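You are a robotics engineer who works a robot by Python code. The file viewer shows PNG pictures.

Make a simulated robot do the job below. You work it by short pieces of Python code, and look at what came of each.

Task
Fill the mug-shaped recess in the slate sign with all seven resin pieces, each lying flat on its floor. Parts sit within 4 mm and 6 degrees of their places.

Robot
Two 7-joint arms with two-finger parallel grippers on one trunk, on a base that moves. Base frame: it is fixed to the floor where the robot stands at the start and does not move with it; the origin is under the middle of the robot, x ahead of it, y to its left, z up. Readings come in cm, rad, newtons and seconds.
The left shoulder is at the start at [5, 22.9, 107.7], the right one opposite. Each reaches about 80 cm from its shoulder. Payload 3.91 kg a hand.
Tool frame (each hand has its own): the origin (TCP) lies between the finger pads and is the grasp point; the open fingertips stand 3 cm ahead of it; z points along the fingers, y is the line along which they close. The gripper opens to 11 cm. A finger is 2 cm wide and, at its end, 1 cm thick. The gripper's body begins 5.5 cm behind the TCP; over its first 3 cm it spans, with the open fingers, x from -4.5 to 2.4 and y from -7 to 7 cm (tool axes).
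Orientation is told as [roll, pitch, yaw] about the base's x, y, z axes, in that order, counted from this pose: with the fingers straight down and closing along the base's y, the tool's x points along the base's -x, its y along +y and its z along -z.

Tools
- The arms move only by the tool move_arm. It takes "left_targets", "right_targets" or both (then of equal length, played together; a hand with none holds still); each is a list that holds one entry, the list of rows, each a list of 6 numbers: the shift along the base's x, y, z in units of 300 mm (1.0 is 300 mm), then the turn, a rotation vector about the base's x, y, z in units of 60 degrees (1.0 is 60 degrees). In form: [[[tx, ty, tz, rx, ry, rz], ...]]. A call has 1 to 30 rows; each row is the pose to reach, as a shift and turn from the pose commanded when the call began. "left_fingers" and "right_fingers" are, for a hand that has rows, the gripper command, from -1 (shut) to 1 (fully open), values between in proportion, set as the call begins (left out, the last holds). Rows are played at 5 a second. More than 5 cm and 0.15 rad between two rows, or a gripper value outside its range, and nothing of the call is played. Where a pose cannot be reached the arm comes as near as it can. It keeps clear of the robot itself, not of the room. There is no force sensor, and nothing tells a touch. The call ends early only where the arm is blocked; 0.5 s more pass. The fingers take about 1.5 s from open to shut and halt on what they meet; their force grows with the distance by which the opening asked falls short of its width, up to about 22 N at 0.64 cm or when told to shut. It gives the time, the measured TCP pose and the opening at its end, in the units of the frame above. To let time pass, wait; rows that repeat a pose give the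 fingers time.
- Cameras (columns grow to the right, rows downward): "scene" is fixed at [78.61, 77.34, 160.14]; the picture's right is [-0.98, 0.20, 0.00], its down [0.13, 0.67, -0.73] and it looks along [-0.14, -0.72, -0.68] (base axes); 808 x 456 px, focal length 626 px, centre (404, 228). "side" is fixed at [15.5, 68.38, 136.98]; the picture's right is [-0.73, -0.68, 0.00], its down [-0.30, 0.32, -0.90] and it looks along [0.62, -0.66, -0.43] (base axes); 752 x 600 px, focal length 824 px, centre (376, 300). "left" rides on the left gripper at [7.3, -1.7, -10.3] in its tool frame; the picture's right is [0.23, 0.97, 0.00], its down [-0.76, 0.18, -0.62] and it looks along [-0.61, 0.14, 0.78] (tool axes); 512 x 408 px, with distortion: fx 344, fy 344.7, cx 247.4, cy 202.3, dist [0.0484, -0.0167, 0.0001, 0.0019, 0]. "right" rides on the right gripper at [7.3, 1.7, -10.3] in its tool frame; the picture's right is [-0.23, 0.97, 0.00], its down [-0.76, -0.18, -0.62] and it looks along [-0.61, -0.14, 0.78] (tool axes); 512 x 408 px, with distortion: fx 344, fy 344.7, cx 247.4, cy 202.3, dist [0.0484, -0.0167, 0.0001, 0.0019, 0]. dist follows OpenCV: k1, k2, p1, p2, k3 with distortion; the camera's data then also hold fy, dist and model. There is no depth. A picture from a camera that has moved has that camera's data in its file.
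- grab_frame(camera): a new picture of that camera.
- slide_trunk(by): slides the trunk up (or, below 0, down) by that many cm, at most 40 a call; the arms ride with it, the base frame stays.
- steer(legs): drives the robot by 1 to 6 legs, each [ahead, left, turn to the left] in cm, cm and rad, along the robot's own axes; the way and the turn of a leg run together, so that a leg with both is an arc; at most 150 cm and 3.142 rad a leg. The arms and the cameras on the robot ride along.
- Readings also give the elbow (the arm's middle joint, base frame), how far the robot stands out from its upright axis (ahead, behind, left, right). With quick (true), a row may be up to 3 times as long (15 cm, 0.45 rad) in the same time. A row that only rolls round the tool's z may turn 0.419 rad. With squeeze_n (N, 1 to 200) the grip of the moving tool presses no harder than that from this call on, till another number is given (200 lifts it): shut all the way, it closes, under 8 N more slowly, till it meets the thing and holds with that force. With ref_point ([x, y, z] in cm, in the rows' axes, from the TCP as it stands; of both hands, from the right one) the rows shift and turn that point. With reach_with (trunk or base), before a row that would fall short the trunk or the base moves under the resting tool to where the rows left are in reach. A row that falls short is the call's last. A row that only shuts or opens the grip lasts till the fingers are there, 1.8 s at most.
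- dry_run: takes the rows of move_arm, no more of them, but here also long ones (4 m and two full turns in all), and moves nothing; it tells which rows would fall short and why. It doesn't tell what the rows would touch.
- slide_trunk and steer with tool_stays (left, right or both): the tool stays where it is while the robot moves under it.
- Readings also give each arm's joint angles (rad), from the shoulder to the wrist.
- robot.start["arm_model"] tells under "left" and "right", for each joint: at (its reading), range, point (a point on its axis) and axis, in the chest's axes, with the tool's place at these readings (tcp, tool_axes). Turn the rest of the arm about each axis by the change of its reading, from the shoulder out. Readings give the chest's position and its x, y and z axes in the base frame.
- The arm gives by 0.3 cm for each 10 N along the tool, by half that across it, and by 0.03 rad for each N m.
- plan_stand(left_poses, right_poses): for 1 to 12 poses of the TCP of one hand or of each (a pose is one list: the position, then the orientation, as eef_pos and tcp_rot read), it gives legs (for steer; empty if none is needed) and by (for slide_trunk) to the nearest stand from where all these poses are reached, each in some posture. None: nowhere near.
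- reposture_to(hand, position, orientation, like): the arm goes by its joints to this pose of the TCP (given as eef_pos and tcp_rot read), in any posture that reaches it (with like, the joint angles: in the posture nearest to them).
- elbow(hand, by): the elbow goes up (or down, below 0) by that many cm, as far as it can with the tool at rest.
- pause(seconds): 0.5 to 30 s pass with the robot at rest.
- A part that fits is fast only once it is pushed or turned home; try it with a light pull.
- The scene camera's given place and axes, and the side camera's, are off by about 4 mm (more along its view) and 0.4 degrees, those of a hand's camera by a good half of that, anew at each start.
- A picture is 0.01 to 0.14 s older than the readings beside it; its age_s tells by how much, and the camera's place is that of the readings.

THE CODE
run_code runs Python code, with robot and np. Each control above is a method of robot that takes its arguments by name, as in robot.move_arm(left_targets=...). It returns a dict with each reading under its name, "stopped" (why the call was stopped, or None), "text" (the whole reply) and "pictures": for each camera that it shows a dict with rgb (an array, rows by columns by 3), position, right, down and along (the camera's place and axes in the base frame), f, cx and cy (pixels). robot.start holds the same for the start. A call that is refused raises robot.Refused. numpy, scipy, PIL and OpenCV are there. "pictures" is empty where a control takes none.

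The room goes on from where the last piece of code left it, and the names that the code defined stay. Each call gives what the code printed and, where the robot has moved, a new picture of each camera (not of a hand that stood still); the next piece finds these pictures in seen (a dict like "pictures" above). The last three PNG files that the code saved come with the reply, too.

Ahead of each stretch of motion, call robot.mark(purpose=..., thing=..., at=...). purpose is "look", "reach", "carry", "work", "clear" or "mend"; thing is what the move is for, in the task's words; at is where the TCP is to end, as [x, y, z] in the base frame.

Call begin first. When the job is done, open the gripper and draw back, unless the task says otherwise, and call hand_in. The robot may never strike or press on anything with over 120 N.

Request:
begin()

```text
The code runs in /workdir/runs/start0.
time_s: 0.0
left_eef_pos: [32.34, 26.29, 109.57]
left_tcp_rot: [0.0, 0.0, 0.001]
left_grip_width: 11.01
left_joint angles: [-0.178, 2.238, 0.653, 2.075, -0.806, 1.566, -2.354]
left_elbow: [10.29, 46.62, 127.31]
right_eef_pos: [40.38, -10.4, 112.17]
right_tcp_rot: [-0.001, 0.001, 0.0]
right_grip_width: 10.98
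right_joint angles: [2.171, 0.525, -1.592, 1.66, -1.021, 1.794, -1.951]
right_elbow: [28.17, -36.68, 123.05]
trunk travel left (down, up): [-29.7, 20.6]
robot x, y, heading: [0.04, -0.25, -0.004]
stands out: [44.8, 29.5, 53.9, 42.7]
chest position: [-0.04, -0.09, 107.69]
chest axes: [[1.0, 0.0, 0.0], [0.0, 1.0, 0.0], [0.0, 0.0, 1.0]]
at 0 s; pictures: scene, right, left, side
```

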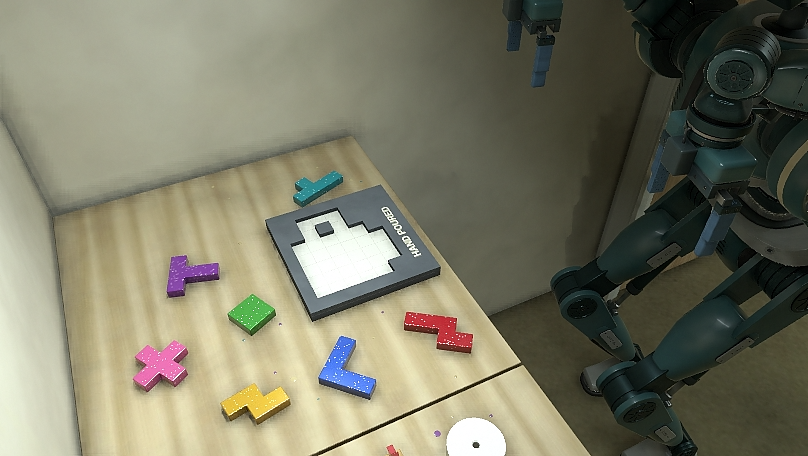

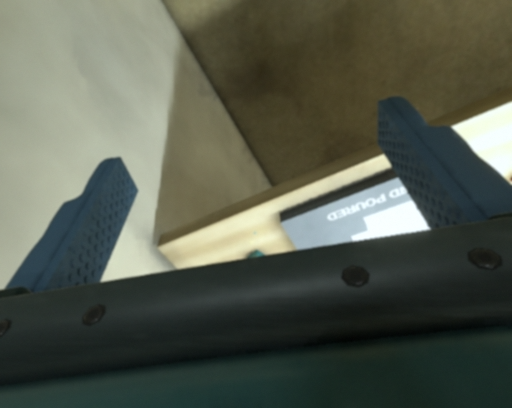

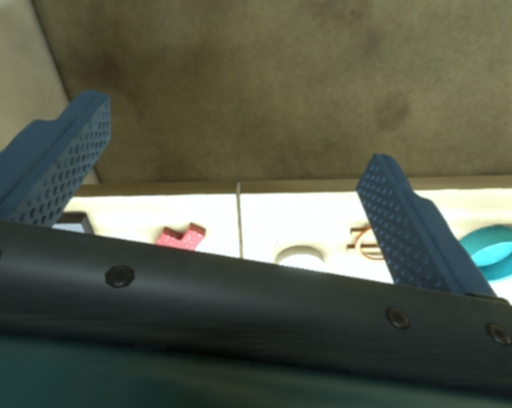

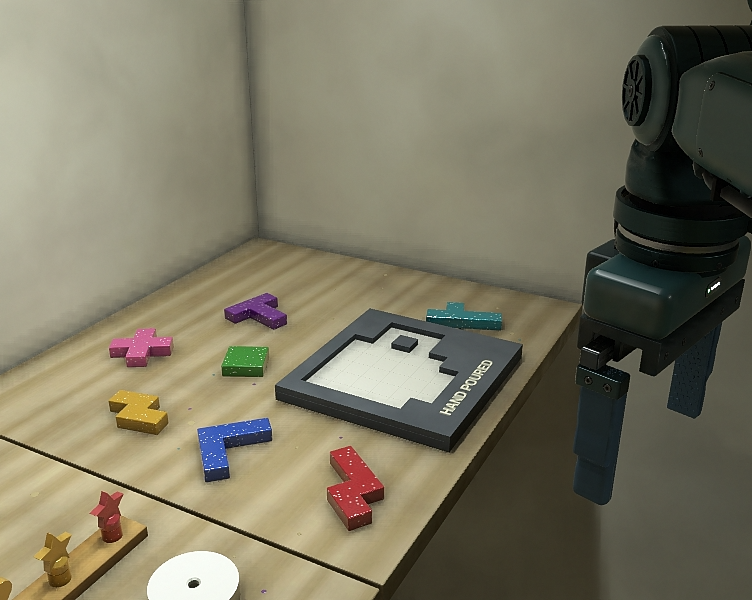

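```python
import cv2, numpy as np
from PIL import Image
print(robot.start.keys())
P=robot.start['pictures']
for k,v in P.items():
    print(k,{a:(b if a!='rgb' else b.shape) for a,b in v.items()})
print(robot.start['arm_model'])
print(robot.start['text'])
def crop(img,x0,y0,x1,y1,s,name):
    c=img[y0:y1,x0:x1]
    c=cv2.resize(c,None,fx=s,fy=s,interpolation=cv2.INTER_CUBIC)
    Image.fromarray(c).save(name)
crop(P['scene']['rgb'],250,160,460,330,6,'a.png')
crop(P['side']['rgb'],260,290,540,460,5,'b.png')
crop(P['scene']['rgb'],110,150,500,440,3,'c.png')
```

```text
dict_keys(['stopped', 'text', 'time_s', 'left_eef_pos', 'left_tcp_rot', 'left_grip_width', 'left_joint angles', 'left_elbow', 'right_eef_pos', 'right_tcp_rot', 'right_grip_width', 'right_joint angles', 'right_elbow', 'trunk travel left (down, up)', 'robot x, y, heading', 'stands out', 'chest position', 'chest axes', 'pictures', 'arm_model'])
scene {'position': array([ 78.61,  77.34, 160.14]), 'right': array([-0.9805,  0.1966,  0.    ]), 'down': array([ 0.1343,  0.6697, -0.7304]), 'along': array([-0.1436, -0.7162, -0.683 ]), 'f': 626.4, 'cx': 404.0, 'cy': 228.0, 'age_s': 0.105, 'rgb': (456, 808, 3)}
right {'position': array([ 33.05,  -8.65, 122.25]), 'right': array([0.2265, 0.974 , 0.0027]), 'down': array([ 0.7618, -0.1789,  0.6226]), 'along': array([ 0.6069, -0.139 , -0.7825]), 'f': 344.0, 'cx': 247.4, 'cy': 202.3, 'fy': 344.7, 'dist': array([ 0.0484, -0.0167,  0.0001,  0.0019,  0.    ]), 'model': 'radial', 'age_s': 0.028, 'rgb': (408, 512, 3)}
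left {'position': array([ 25.08,  24.62, 119.79]), 'right': array([-2.259e-01,  9.742e-01,  5.000e-04]), 'down': array([0.7617, 0.1763, 0.6234]), 'along': array([ 0.6073,  0.1412, -0.7818]), 'f': 344.0, 'cx': 247.4, 'cy': 202.3, 'fy': 344.7, 'dist': array([ 0.0484, -0.0167,  0.0001,  0.0019,  0.    ]), 'model': 'radial', 'age_s': 0.04, 'rgb': (408, 512, 3)}
side {'position': array([ 15.5 ,  68.38, 136.98]), 'right': array([-0.7292, -0.6843,  0.    ]), 'down': array([-0.2961,  0.3155, -0.9015]), 'along': array([ 0.617 , -0.6574, -0.4327]), 'f': 824.2, 'cx': 376.0, 'cy': 300.0, 'age_s': 0.105, 'rgb': (600, 752, 3)}
{'left': {'at': [-0.17802, 2.23769, 0.65345, 2.07467, -0.80617, 1.56521, -2.35427], 'range': [[-1.15192, 2.96706], [-0.40143, 2.56563], [-2.56563, 2.56563], [0.03491, 2.51327], [-2.86234, 2.86234], [-2.00713, 2.00713], [-3.00197, 3.00197]], 'point': [[5.0, 16.46, 0.0], [5.0, 22.9, 0.0], [6.02, 30.21, 5.66], [10.13, 46.51, 19.53], [17.93, 40.72, 20.86], [32.32, 26.26, 20.76], [32.32, 26.26, 15.26]], 'axis': [[0.0, -1.0, 0.0], [0.9842, 0.0, -0.1771], [-0.1096, -0.7857, -0.6088], [0.4878, 0.4911, -0.7217], [-0.7055, 0.7086, 0.0054], [0.7087, 0.7056, 0.0], [-0.0001, 0.0001, 1.0]], 'slides': [False, False, False, False, False, False, False], 'tcp': [32.32, 26.26, 1.76], 'tool_axes': [[-1.0, 0.0002, -0.0001], [0.0002, 1.0, -0.0001], [0.0001, -0.0001, -1.0]]}, 'right': {'at': [2.17084, 0.52604, -1.59226, 1.65928, -1.02049, 1.7942, -1.95093], 'range': [[-1.15192, 2.96706], [-0.40143, 2.56563], [-2.56563, 2.56563], [0.03491, 2.51327], [-2.86234, 2.86234], [-2.00713, 2.00713], [-3.00197, 3.00197]], 'point': [[5.0, -16.46, 0.0], [5.0, -22.9, 0.0], [11.64, -27.57, 4.54], [27.98, -36.74, 15.67], [32.95, -28.89, 18.82], [40.33, -10.42, 23.34], [40.33, -10.42, 17.84]], 'axis':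 [[0.0, -1.0, 0.0], [0.5647, 0.0, -0.8253], [0.7137, -0.5021, 0.4884], [-0.5556, 0.0186, 0.8312], [0.3618, 0.9056, 0.2215], [-0.9286, 0.371, 0.0], [0.0, 0.0, -1.0]], 'slides': [False, False, False, False, False, False, False], 'tcp': [40.33, -10.42, 4.34], 'tool_axes': [[-1.0, 0.0, 0.0], [0.0, 1.0, 0.0], [0.0, 0.0, -1.0]]}}
time_s: 0.0
left_eef_pos: [32.34, 26.29, 109.57]
left_tcp_rot: [0.0, 0.0, 0.001]
left_grip_width: 11.01
left_joint angles: [-0.178, 2.238, 0.653, 2.075, -0.806, 1.566, -2.354]
left_elbow: [10.29, 46.62, 127.31]
right_eef_pos: [40.38, -10.4, 112.17]
right_tcp_rot: [-0.001, 0.001, 0.0]
right_grip_width: 10.98
right_joint angles: [2.171, 0.525, -1.592, 1.66, -1.021, 1.794, -1.951]
right_elbow: [28.17, -36.68, 123.05]
trunk travel left (down, up): [-29.7, 20.6]
robot x, y, heading: [0.04, -0.25, -0.004]
stands out: [44.8, 29.5, 53.9, 42.7]
chest position: [-0.04, -0.09, 107.69]
chest axes: [[1.0, 0.0, 0.0], [0.0, 1.0, 0.0], [0.0, 0.0, 1.0]]
at 0 s; pictures: a.png, b.png, c.png
```

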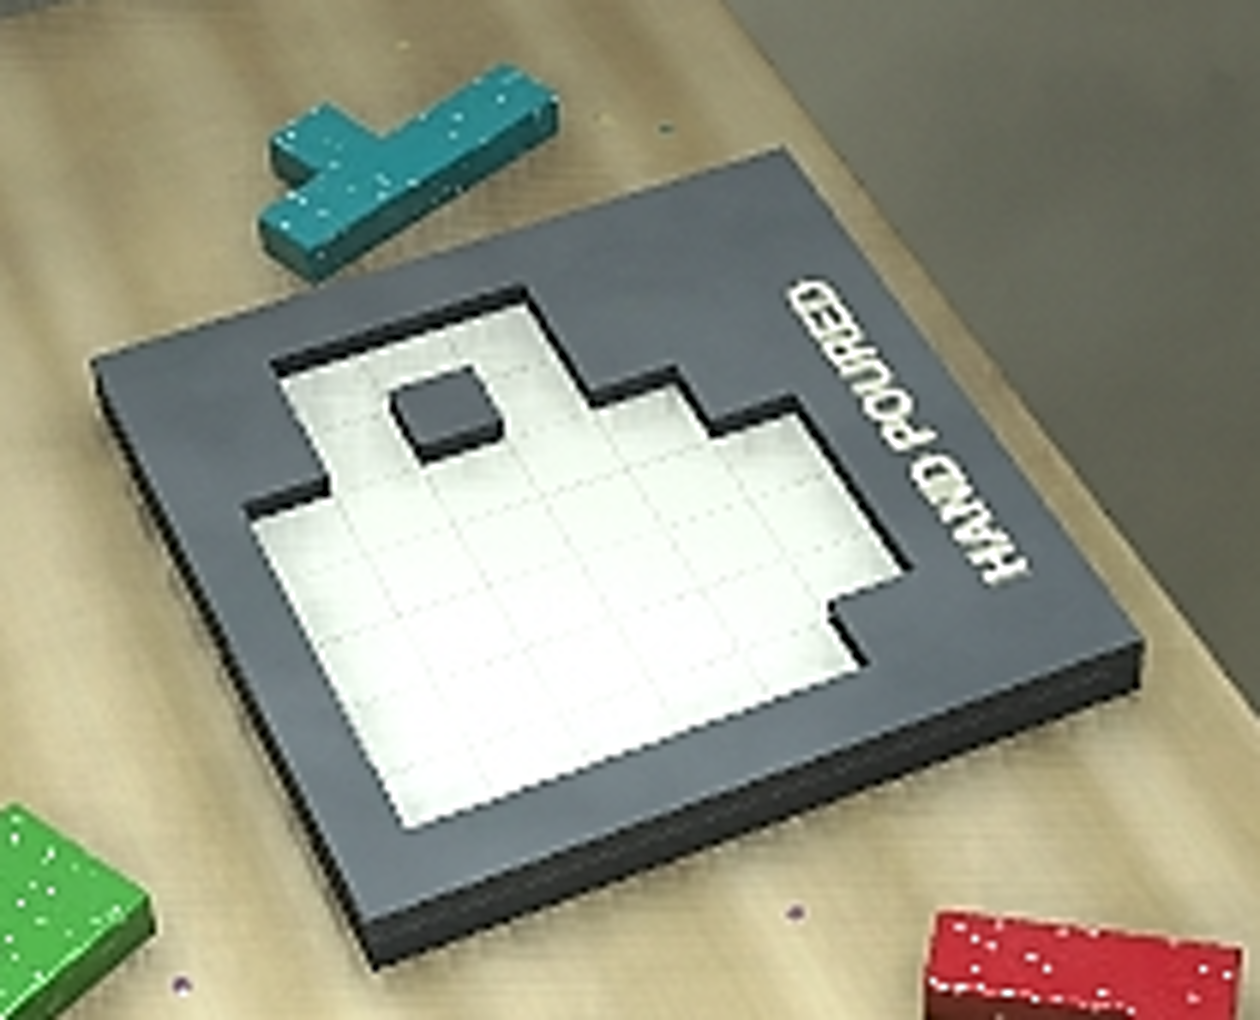

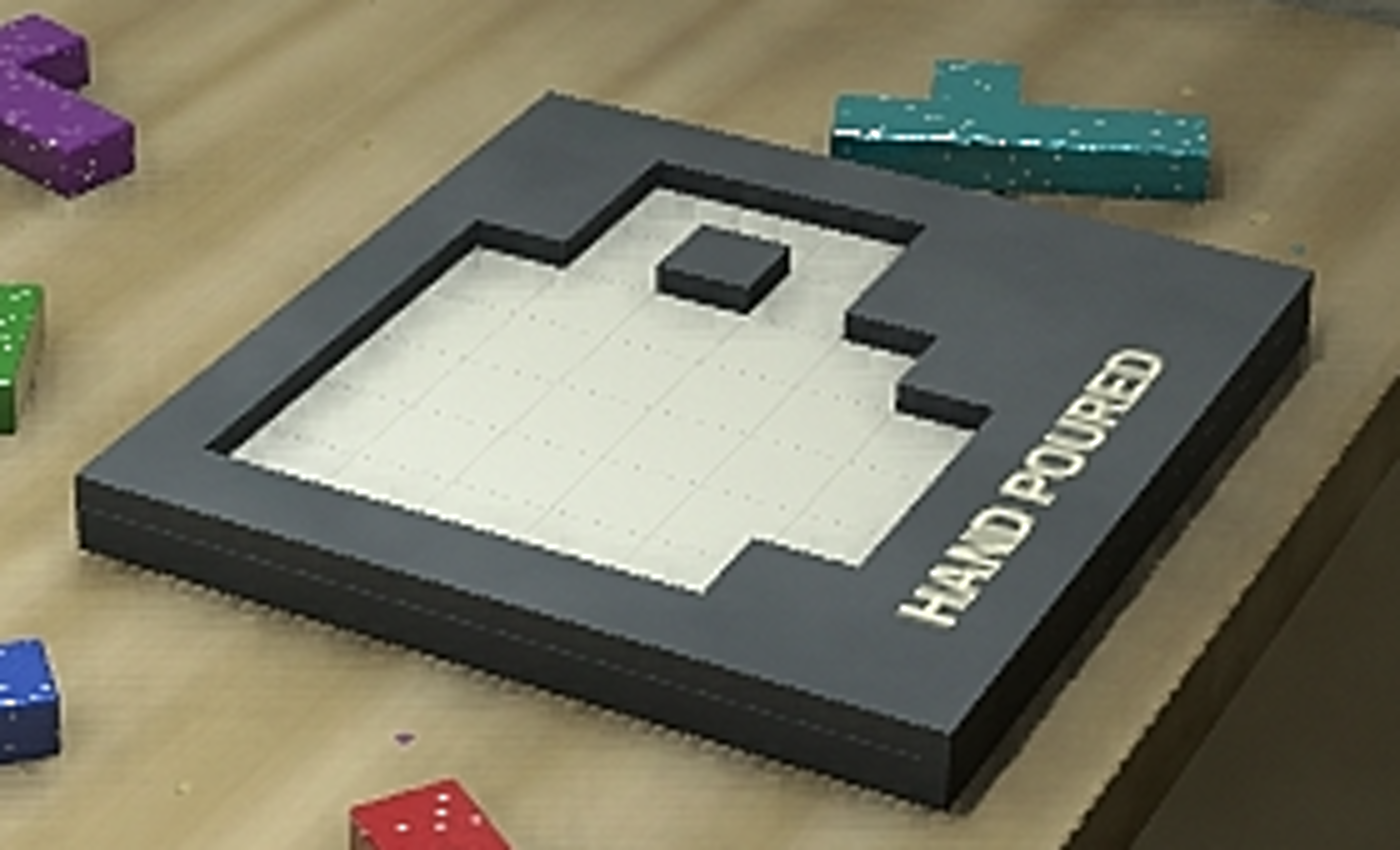

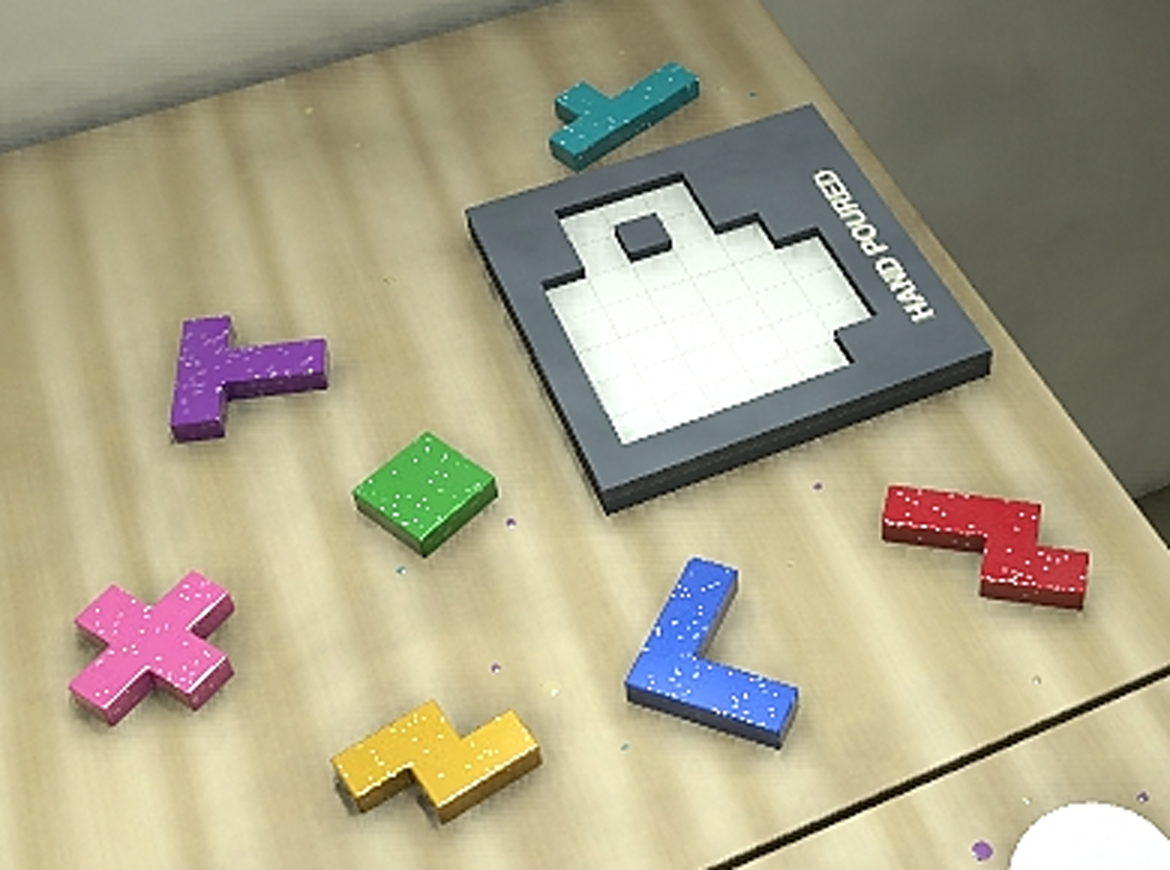

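```python
def grab(cam,n=1):
    ims=[]
    for i in range(n):
        r=robot.grab_frame(camera=cam)
        p=r['pictures'][cam]
        ims.append(p['rgb'].astype(np.float32))
    p=dict(p); p['rgb']=np.clip(np.mean(ims,0),0,255).astype(np.uint8)
    return p
S0=grab('scene',6); D0=grab('side',6)
def Rm(c):
    R=np.array([c['right'],c['down'],c['along']],float)
    u,s,vt=np.linalg.svd(R); return u@vt
def ray(c,uv):
    uv=np.atleast_2d(np.array(uv,float))
    if 'dist' in c:
        K=np.array([[c['f'],0,c['cx']],[0,c['fy'],c['cy']],[0,0,1]])
        n=cv2.undistortPoints(uv.reshape(-1,1,2),K,np.array(c['dist'],float)).reshape(-1,2)
    else:
        n=(uv-[c['cx'],c['cy']])/c['f']
    d=np.c_[n,np.ones(len(n))]@Rm(c)
    return d/np.linalg.norm(d,axis=1,keepdims=True)
def proj(c,X):
    X=np.atleast_2d(np.array(X,float))
    p=(X-c['position'])@Rm(c).T
    x=p[:,0]/p[:,2]; y=p[:,1]/p[:,2]
    if 'dist' in c:
        k1,k2,p1,p2,k3=c['dist']; r2=x*x+y*y
        f=1+k1*r2+k2*r2*r2+k3*r2**3
        x,y=x*f+2*p1*x*y+p2*(r2+2*x*x), y*f+p1*(r2+2*y*y)+2*p2*x*y
        return np.c_[x*c['f']+c['cx'],y*c['fy']+c['cy']]
    return np.c_[x*c['f']+c['cx'],y*c['f']+c['cy']]
def onz(c,uv,z):
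    d=ray(c,uv); t=(z-c['position'][2])/d[:,2]
    return c['position']+d*t[:,None]
def tri(obs):
    A=np.zeros((3,3));b=np.zeros(3)
    for c,uv in obs:
        d=ray(c,uv)[0]; M=np.eye(3)-np.outer(d,d); A+=M; b+=M@c['position']
    X=np.linalg.solve(A,b)
    return X,[np.round(proj(c,X)[0]-uv,2) for c,uv in obs]
a=lambda u,v:np.array([250+(u+.5)/6-.5,160+(v+.5)/6-.5])
b=lambda u,v:np.array([260+(u+.5)/5-.5,290+(v+.5)/5-.5])
pairs={'far-right top':((92,362),(551,91)),'near-right top':((785,146),(1313,271)),'near-left top':((1144,641),(951,735)),'far-left top':((362,922),(77,477)),
'near-left bot':((1138,686),(948,810)),'far-left bot':((375,970),(82,548)),
'h1':((270,361),(660,160)),'h2':((525,285),(926,226)),'h1f':((279,380),(660,187)),'c':((243,503),(476,221)),'n':((797,395),(993,410)),'n2':((912,570),(860,567)),'n3':((868,665),(705,594)),'fl':((408,829),(205,449))}
for k,(p,q) in pairs.items():
    X,e=tri([(S0,a(*p)),(D0,b(*q))]); print(k,X.round(2),e)
crop(S0['rgb'],120,240,300,430,7,'a.png')
crop(D0['rgb'],95,280,300,490,6,'b.png')
crop(D0['rgb'],185,400,400,540,6,'c.png')
```

```text
far-right top [86.54 -6.26 86.54] [array([-0.05,  1.4 ]), array([ 1.  , -1.43])]
near-right top [ 65.16 -12.06  86.55] [array([-0.09,  1.4 ]), array([ 1.14, -1.68])]
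near-left top [59.2  10.31 86.43] [array([-0.  ,  0.86]), array([ 0.77, -1.07])]
far-left top [80.7  15.97 86.39] [array([0.03, 1.67]), array([ 1.33, -1.69])]
near-left bot [59.26 10.18 84.46] [array([0.01, 1.13]), array([ 1.02, -1.41])]
far-left bot [80.57 16.05 84.54] [array([0.04, 1.7 ]), array([ 1.37, -1.73])]
h1 [81.48 -5.21 86.58] [array([-0.05,  1.54]), array([ 1.14, -1.64])]
h2 [73.83 -7.08 86.61] [array([-0.06,  1.4 ]), array([ 1.08, -1.58])]
h1f [81.31 -5.06 85.9 ] [array([-0.05,  1.69]), array([ 1.25, -1.8 ])]
c [82.63  0.63 86.6 ] [array([-0.04,  1.86]), array([ 1.39, -1.94])]
n [66.74 -0.82 86.61] [array([-0.04,  1.29]), array([ 1.06, -1.51])]
n2 [64.82  6.5  86.41] [array([-0.01,  1.15]), array([ 0.98, -1.37])]
n3 [66.65  9.72 86.38] [array([-0.  ,  1.08]), array([ 0.92, -1.26])]
fl [79.28 13.24 86.53] [array([0.01, 1.5 ]), array([ 1.19, -1.55])]
at 0 s; pictures: a.png, b.png, c.png
```

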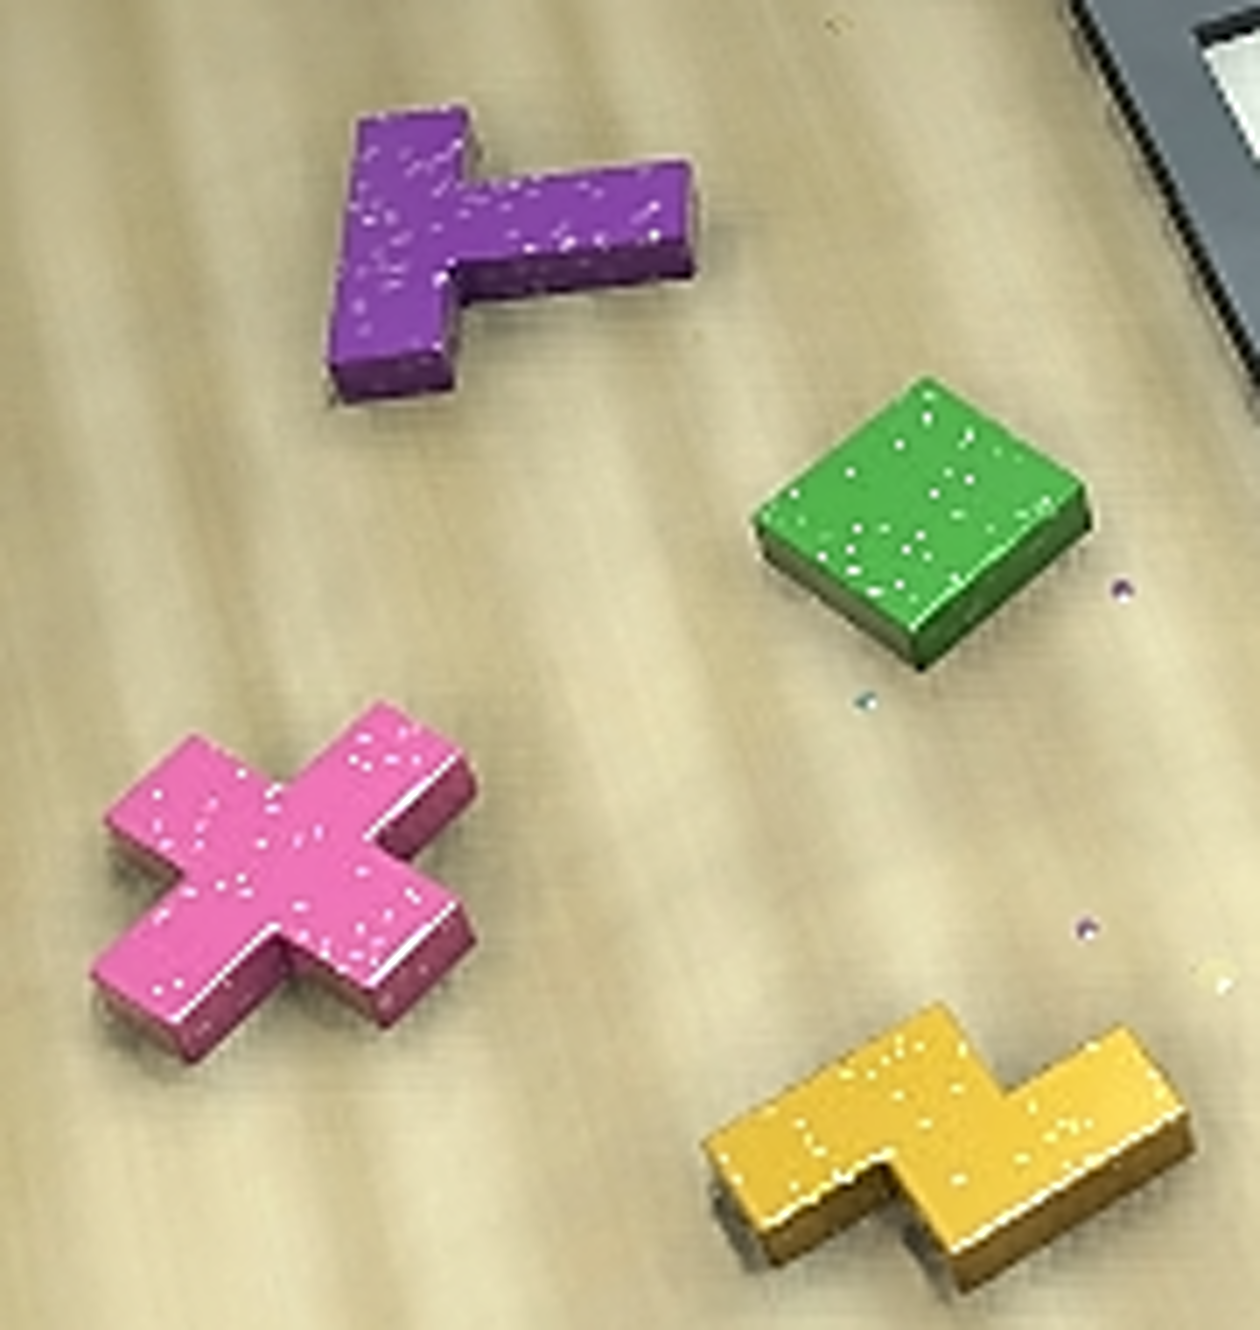

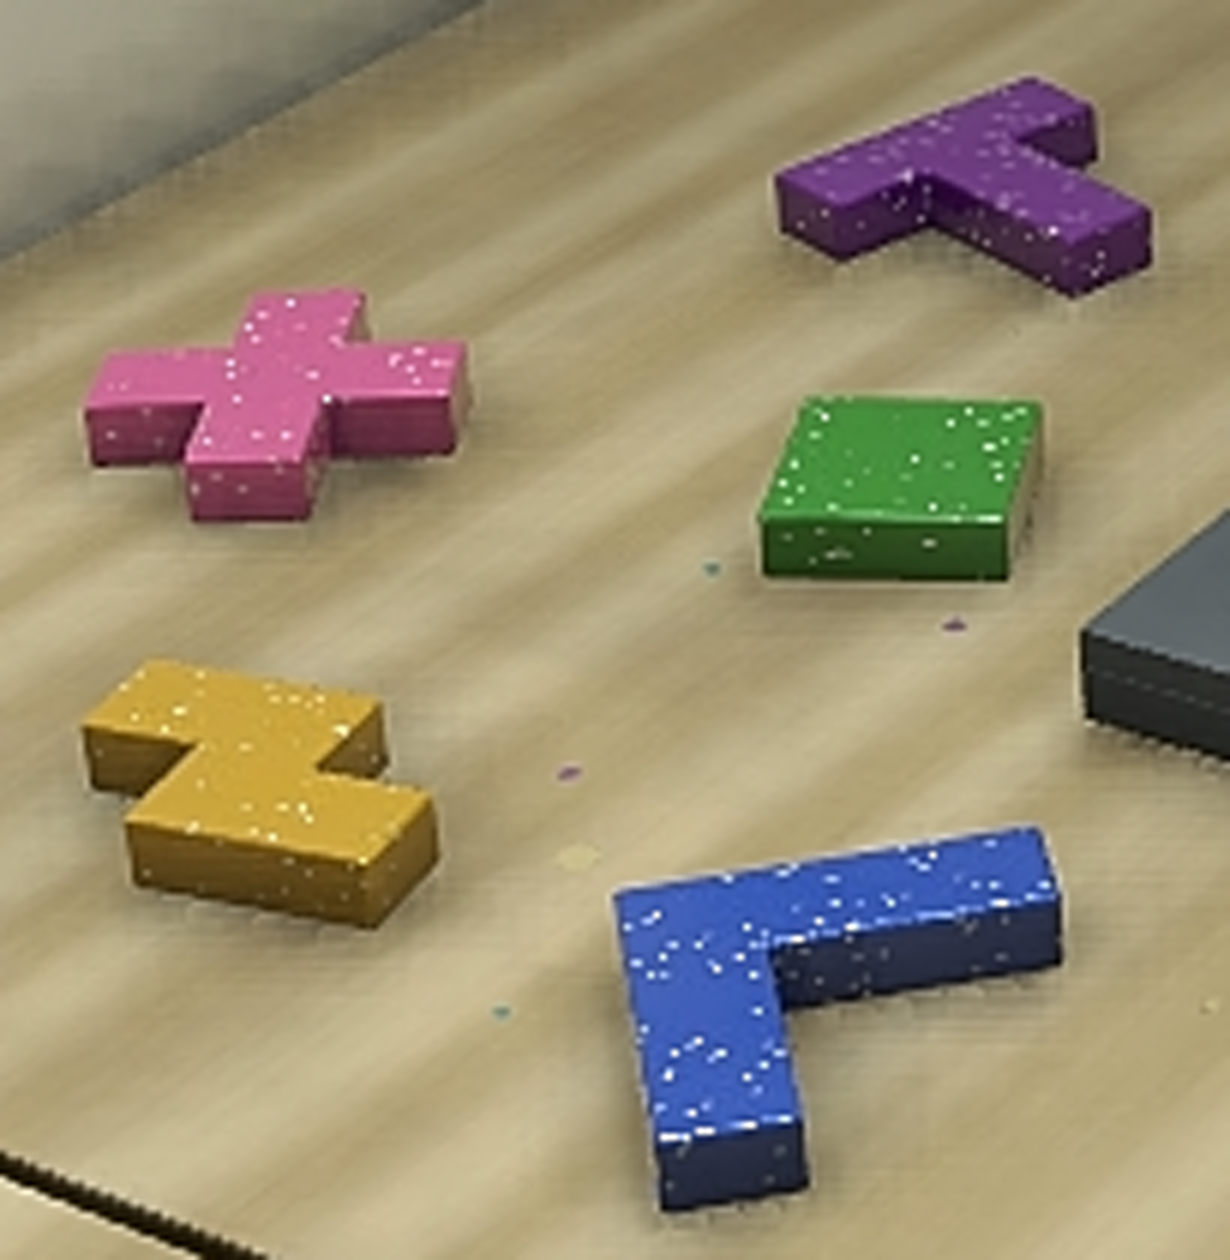

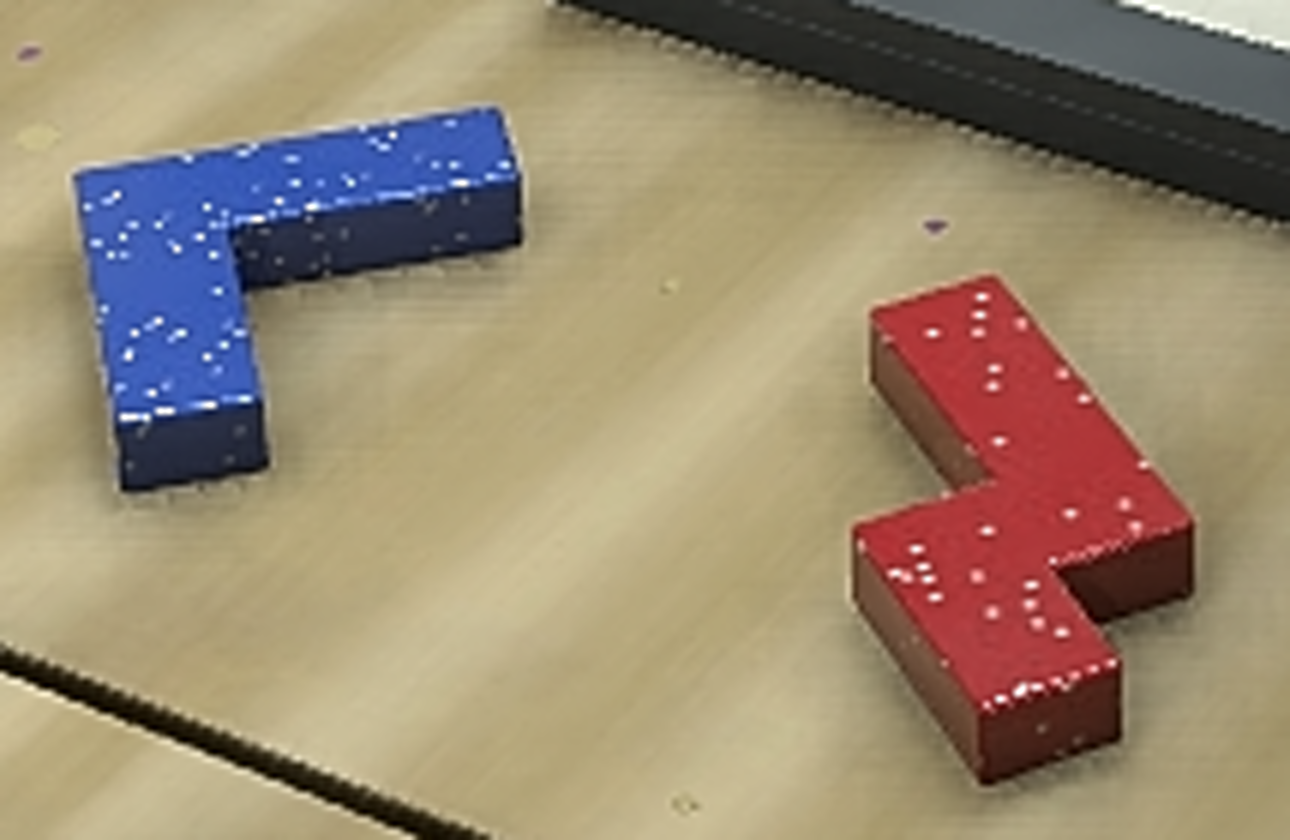

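```python
def rect(c,z,x0,x1,y0,y1,s=20):
    # image: up=+x, left=+y
    H=int((x1-x0)*s);W=int((y1-y0)*s)
    vv,uu=np.mgrid[0:H,0:W]
    X=np.c_[(x1-(vv.ravel()+.5)/s),(y1-(uu.ravel()+.5)/s),np.full(H*W,z)]
    p=proj(c,X).astype(np.float32)
    im=cv2.remap(c['rgb'],p[:,0].reshape(H,W),p[:,1].reshape(H,W),cv2.INTER_CUBIC)
    return im
def gridon(im,x0,x1,y0,y1,s,step=5):
    im=im.copy()
    for x in np.arange(np.ceil(x0/step)*step,x1,step):
        v=int((x1-x)*s); cv2.line(im,(0,v),(12,v),(255,0,0),1); cv2.putText(im,str(int(x)),(14,v+4),0,.45,(255,0,0),1)
    for y in np.arange(np.ceil(y0/step)*step,y1,step):
        u=int((y1-y)*s); cv2.line(im,(u,0),(u,12),(255,0,0),1); cv2.putText(im,str(int(y)),(u-8,26),0,.45,(255,0,0),1)
    return im
B=(50,110,-25,40)
Image.fromarray(gridon(rect(S0,86.2,*B,18),*B,18)).save('a.png')
Image.fromarray(gridon(rect(D0,86.2,*B,18),*B,18)).save('b.png')
a2=lambda u,v:np.array([120+(u+.5)/7-.5,240+(v+.5)/7-.5])
b2=lambda u,v:np.array([95+(u+.5)/6-.5,280+(v+.5)/6-.5])
for k,(p,q) in {'green top':((917,630),(761,516)),'green bot':((921,671),(763,578)),'gt2':((1085,486),(1005,520)),'gb2':((1092,525),(1008,580)),'yel t':((950,1255),(125,820)),'yel b':((964,1294),(133,886)),'pink t':((370,988),(187,460)),'pink b':((385,1028),(192,521))}.items():
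    X,e=tri([(S0,a2(*p)),(D0,b2(*q))]); print(k,X.round(2),e)
```

```text
green top [89.57 17.02 85.97] [array([0.02, 1.96]), array([ 1.49, -1.82])]
green bot [89.73 16.96 84.44] [array([0.03, 2.27]), array([ 1.74, -2.12])]
gt2 [85.92 13.63 85.85] [array([0.01, 1.65]), array([ 1.26, -1.6 ])]
gb2 [85.96 13.59 84.42] [array([0.02, 1.88]), array([ 1.45, -1.84])]
yel t [89.28 31.82 85.85] [array([0.1 , 2.22]), array([ 1.81, -1.91])]
yel b [89.24 31.87 84.45] [array([0.12, 2.42]), array([ 1.99, -2.09])]
pink t [100.27  23.77  85.92] [array([0.  , 2.16]), array([ 1.59, -1.75])]
pink b [100.34  23.79  84.47] [array([0.01, 2.5 ]), array([ 1.86, -2.04])]
at 0 s; pictures: a.png, b.png
```

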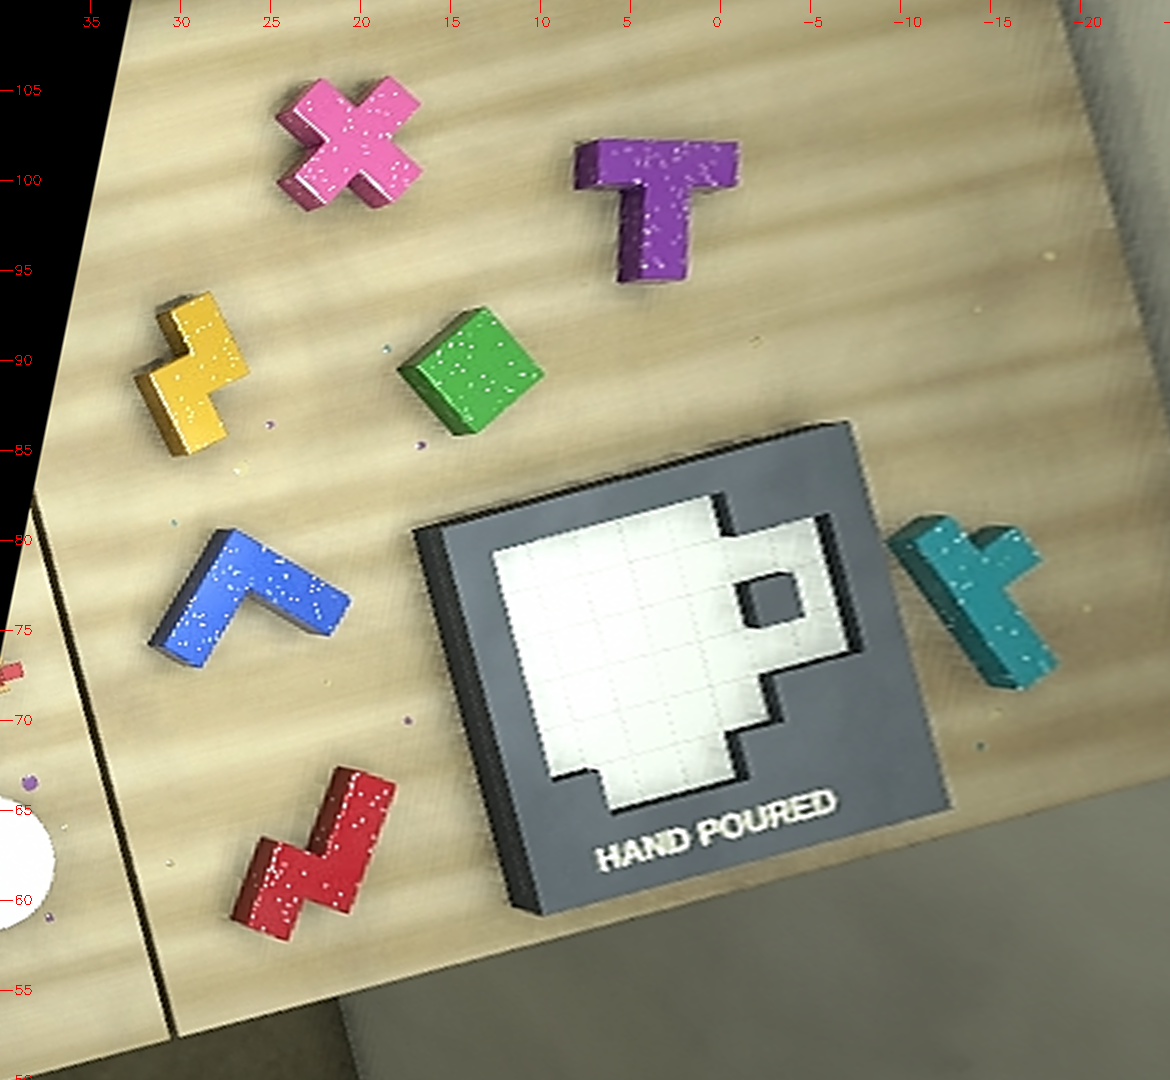

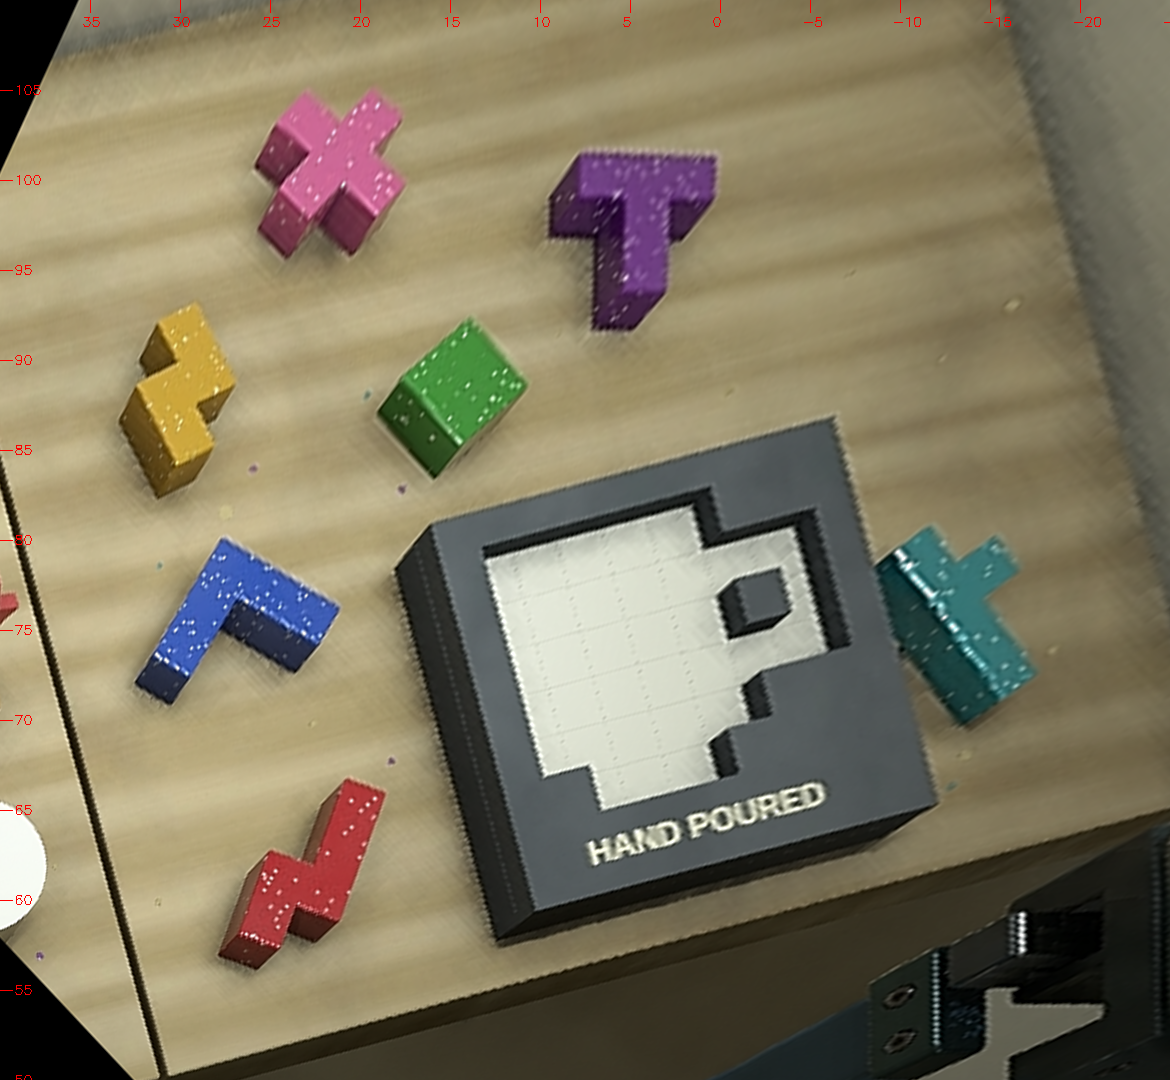

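```python
board=["XXXXX..","XXXXXXX","XXXXX.X","XXXXXXX","XXXXX..",".XXX..."]
cells={(r,c) for r,l in enumerate(board) for c,ch in enumerate(l) if ch=='X'}
shapes={'pink':[".X.","XXX",".X."],'purple':["XXX",".X.",".X."],'green':["XX","XX"],'yellow':[".X","XX","X."],
'blue':["XXX","X..","X.."],'red':[".X",".X","XX","X."],'teal':["X.","XX","X.","X."]}
SH={k:[(r,c) for r,l in enumerate(v) for c,ch in enumerate(l) if ch=='X'] for k,v in shapes.items()}
def norm(s):
    r0=min(r for r,c in s);c0=min(c for r,c in s); return tuple(sorted((r-r0,c-c0) for r,c in s))
def rots(s,flip=False):
    out={}
    for f in ([0,1] if flip else [0]):
        t=[(r,-c) for r,c in s] if f else list(s)
        for k in range(4):
            out.setdefault(norm(t),(k,f)); t=[(-c,r) for r,c in t]  # ccw seen from above
    return out
def solve(flip):
    sols=[]
    RT={k:rots(v,flip) for k,v in SH.items()}
    def rec(free,left,cur):
        if not free: sols.append(dict(cur)); return
        p=min(free)
        for k in left:
            for s,info in RT[k].items():
                pl={(r-s[0][0]+p[0],c-s[0][1]+p[1]) for r,c in s}
                if pl<=free: rec(free-pl,left-{k},cur+[(k,(pl,info))])
    rec(cells,set(SH),[]); return sols
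sols=solve(False)
print(len(sols),len(solve(True)))
L={'pink':'X','purple':'T','green':'O','yellow':'S','blue':'V','red':'N','teal':'Y'}
for s in sols:
    g=[['.']*7 for _ in range(6)]
    for k,(pl,i) in s.items():
        for r,c in pl:g[r][c]=L[k]
    print('\n'.join(' '.join(x) for x in g),{k:v[1] for k,v in s.items()})
```

```text
1 1
S S T T T . .
Y S S T V V V
Y Y N T X . V
Y N N X X X V
Y N O O X . .
. N O O . . . {'yellow': (1, 0), 'purple': (0, 0), 'teal': (0, 0), 'blue': (3, 0), 'red': (2, 0), 'pink': (0, 0), 'green': (0, 0)}
at 0 s; pictures: none, as the robot has not moved
```

```python
g=lambda im:(255*(im/255.)**0.55).astype(np.uint8)
crop(g(S0['rgb']),470,0,808,456,3,'a.png')
crop(g(D0['rgb']),376,0,752,600,2,'b.png')
th=np.radians(15)
def uv(p): 
    p=np.atleast_2d(p); return np.c_[p[:,0]*np.cos(th)+p[:,1]*np.sin(th),-p[:,0]*np.sin(th)+p[:,1]*np.cos(th)]
for n,p in {'near right corner':(353,137),'far right':(53,215),'seam near':(522,365),'edge':(590,455),'far edge':(80,455)}.items():
    X=onz(S0,p,84.45); print(n,X.round(1),uv(X).round(1))
for n,p in {'far right':(259,238),'near right':(582,302),'seam':(383,588)}.items():
    X=onz(D0,p,84.45); print(n,X.round(1),uv(X).round(1))
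for n,p in {'floor wall':(490,315),'fw2':(552,292),'fw3':(690,262),'wheel':(592,392)}.items():
    X=onz(S0,p,0); print(n,X.round(1),uv(X).round(1))
R0=P['right'];L0=P['left']
for p in [(272,186),(200,65),(165,5)]:
    X=onz(R0,p,0); print('R floor',X.round(1),uv(X).round(1))
for p in [(97,180),(35,15)]:
    X=onz(L0,p,0); print('L floor',X.round(1),uv(X).round(1))
def onplane(c,p,axis,val):
    d=ray(c,p)[0]; return c['position']+d*(val-c['position'][axis])/d[axis]
for y in(-20,-15,-10): print('knee R',onplane(S0,(552,285),1,y).round(1))
for y in(20,15,10): print('knee L',onplane(S0,(603,390),1,y).round(1))
print(robot.plan_stand(left_poses=[[102,20.5,88.5,0,0,0]]))
print(robot.plan_stand(left_poses=[[102,20.5,88.5,0,0,0],[77,-14,88.5,0,0,0],[62,22,88.5,0,0,0],[68,3,90,0,0,0],[99,3,88.5,0,0,0]]))
print(robot.plan_stand(left_poses=[[102,20.5,88.5,0,0,0],[62,22,88.5,0,0,0],[68,3,90,0,0,0]],right_poses=[[77,-14,88.5,0,0,0],[99,3,88.5,0,0,0]]))
```

```text
near right corner [[ 67.7 -31.5  84.4]] [[ 57.2 -47.9]]
far right [[124.3 -17.9  84.4]] [[115.4 -49.4]]
seam near [[51.8 29.5 84.4]] [[57.6 15.1]]
edge [[47.8 44.2 84.4]] [[57.6 30.3]]
far edge [[111.5  31.4  84.4]] [[115.9   1.5]]
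far right [[122.4 -15.7  84.4]] [[114.2 -46.8]]
near right [[ 67.9 -31.6  84.4]] [[ 57.4 -48.1]]
seam [[51.1 29.5 84.4]] [[57.  15.3]]
floor wall [[ 25.6 -44.4   0. ]] [[ 13.3 -49.5]]
fw2 [[  2.2 -49.8   0. ]] [[-10.8 -48.6]]
fw3 [[-50.8 -53.4   0. ]] [[-62.9 -38.4]]
wheel [[  4.8 -10.9   0. ]] [[  1.9 -11.8]]
R floor [[121.5 -17.8  -0. ]] [[112.7 -48.7]]
R floor [[ 65.7 -32.6   0. ]] [[ 55.  -48.5]]
R floor [[ 46.4 -37.6   0. ]] [[ 35.1 -48.3]]
L floor [[120.7 -18.1   0. ]] [[111.9 -48.8]]
L floor [[ 61.5 -33.7  -0. ]] [[ 50.7 -48.5]]
knee R [ 20.6 -20.   40.3]
knee R [ 23.5 -15.   46.5]
knee R [ 26.5 -10.   52.6]
knee L [28.4 20.  56.1]
knee L [24.1 15.  47. ]
knee L [19.7 10.  37.9]
{'stopped': None, 'text': 'legs: [[37.5, 0.0, 0.0], [0.0, 0.0, -0.524]]\nby: 0.0', 'legs': [[37.5, 0.0, 0.0], [0.0, 0.0, -0.524]], 'by': 0.0, 'pictures': {}}
{'stopped': None, 'text': 'legs: [[37.5, 0.0, 0.0], [0.0, 0.0, -1.047]]\nby: -20.0', 'legs': [[37.5, 0.0, 0.0], [0.0, 0.0, -1.047]], 'by': -20.0, 'pictures': {}}
{'stopped': None, 'text': 'legs: None\nby: None', 'legs': None, 'by': None, 'pictures': {}}
at 0 s; pictures: scene, side, a.png, b.png
```

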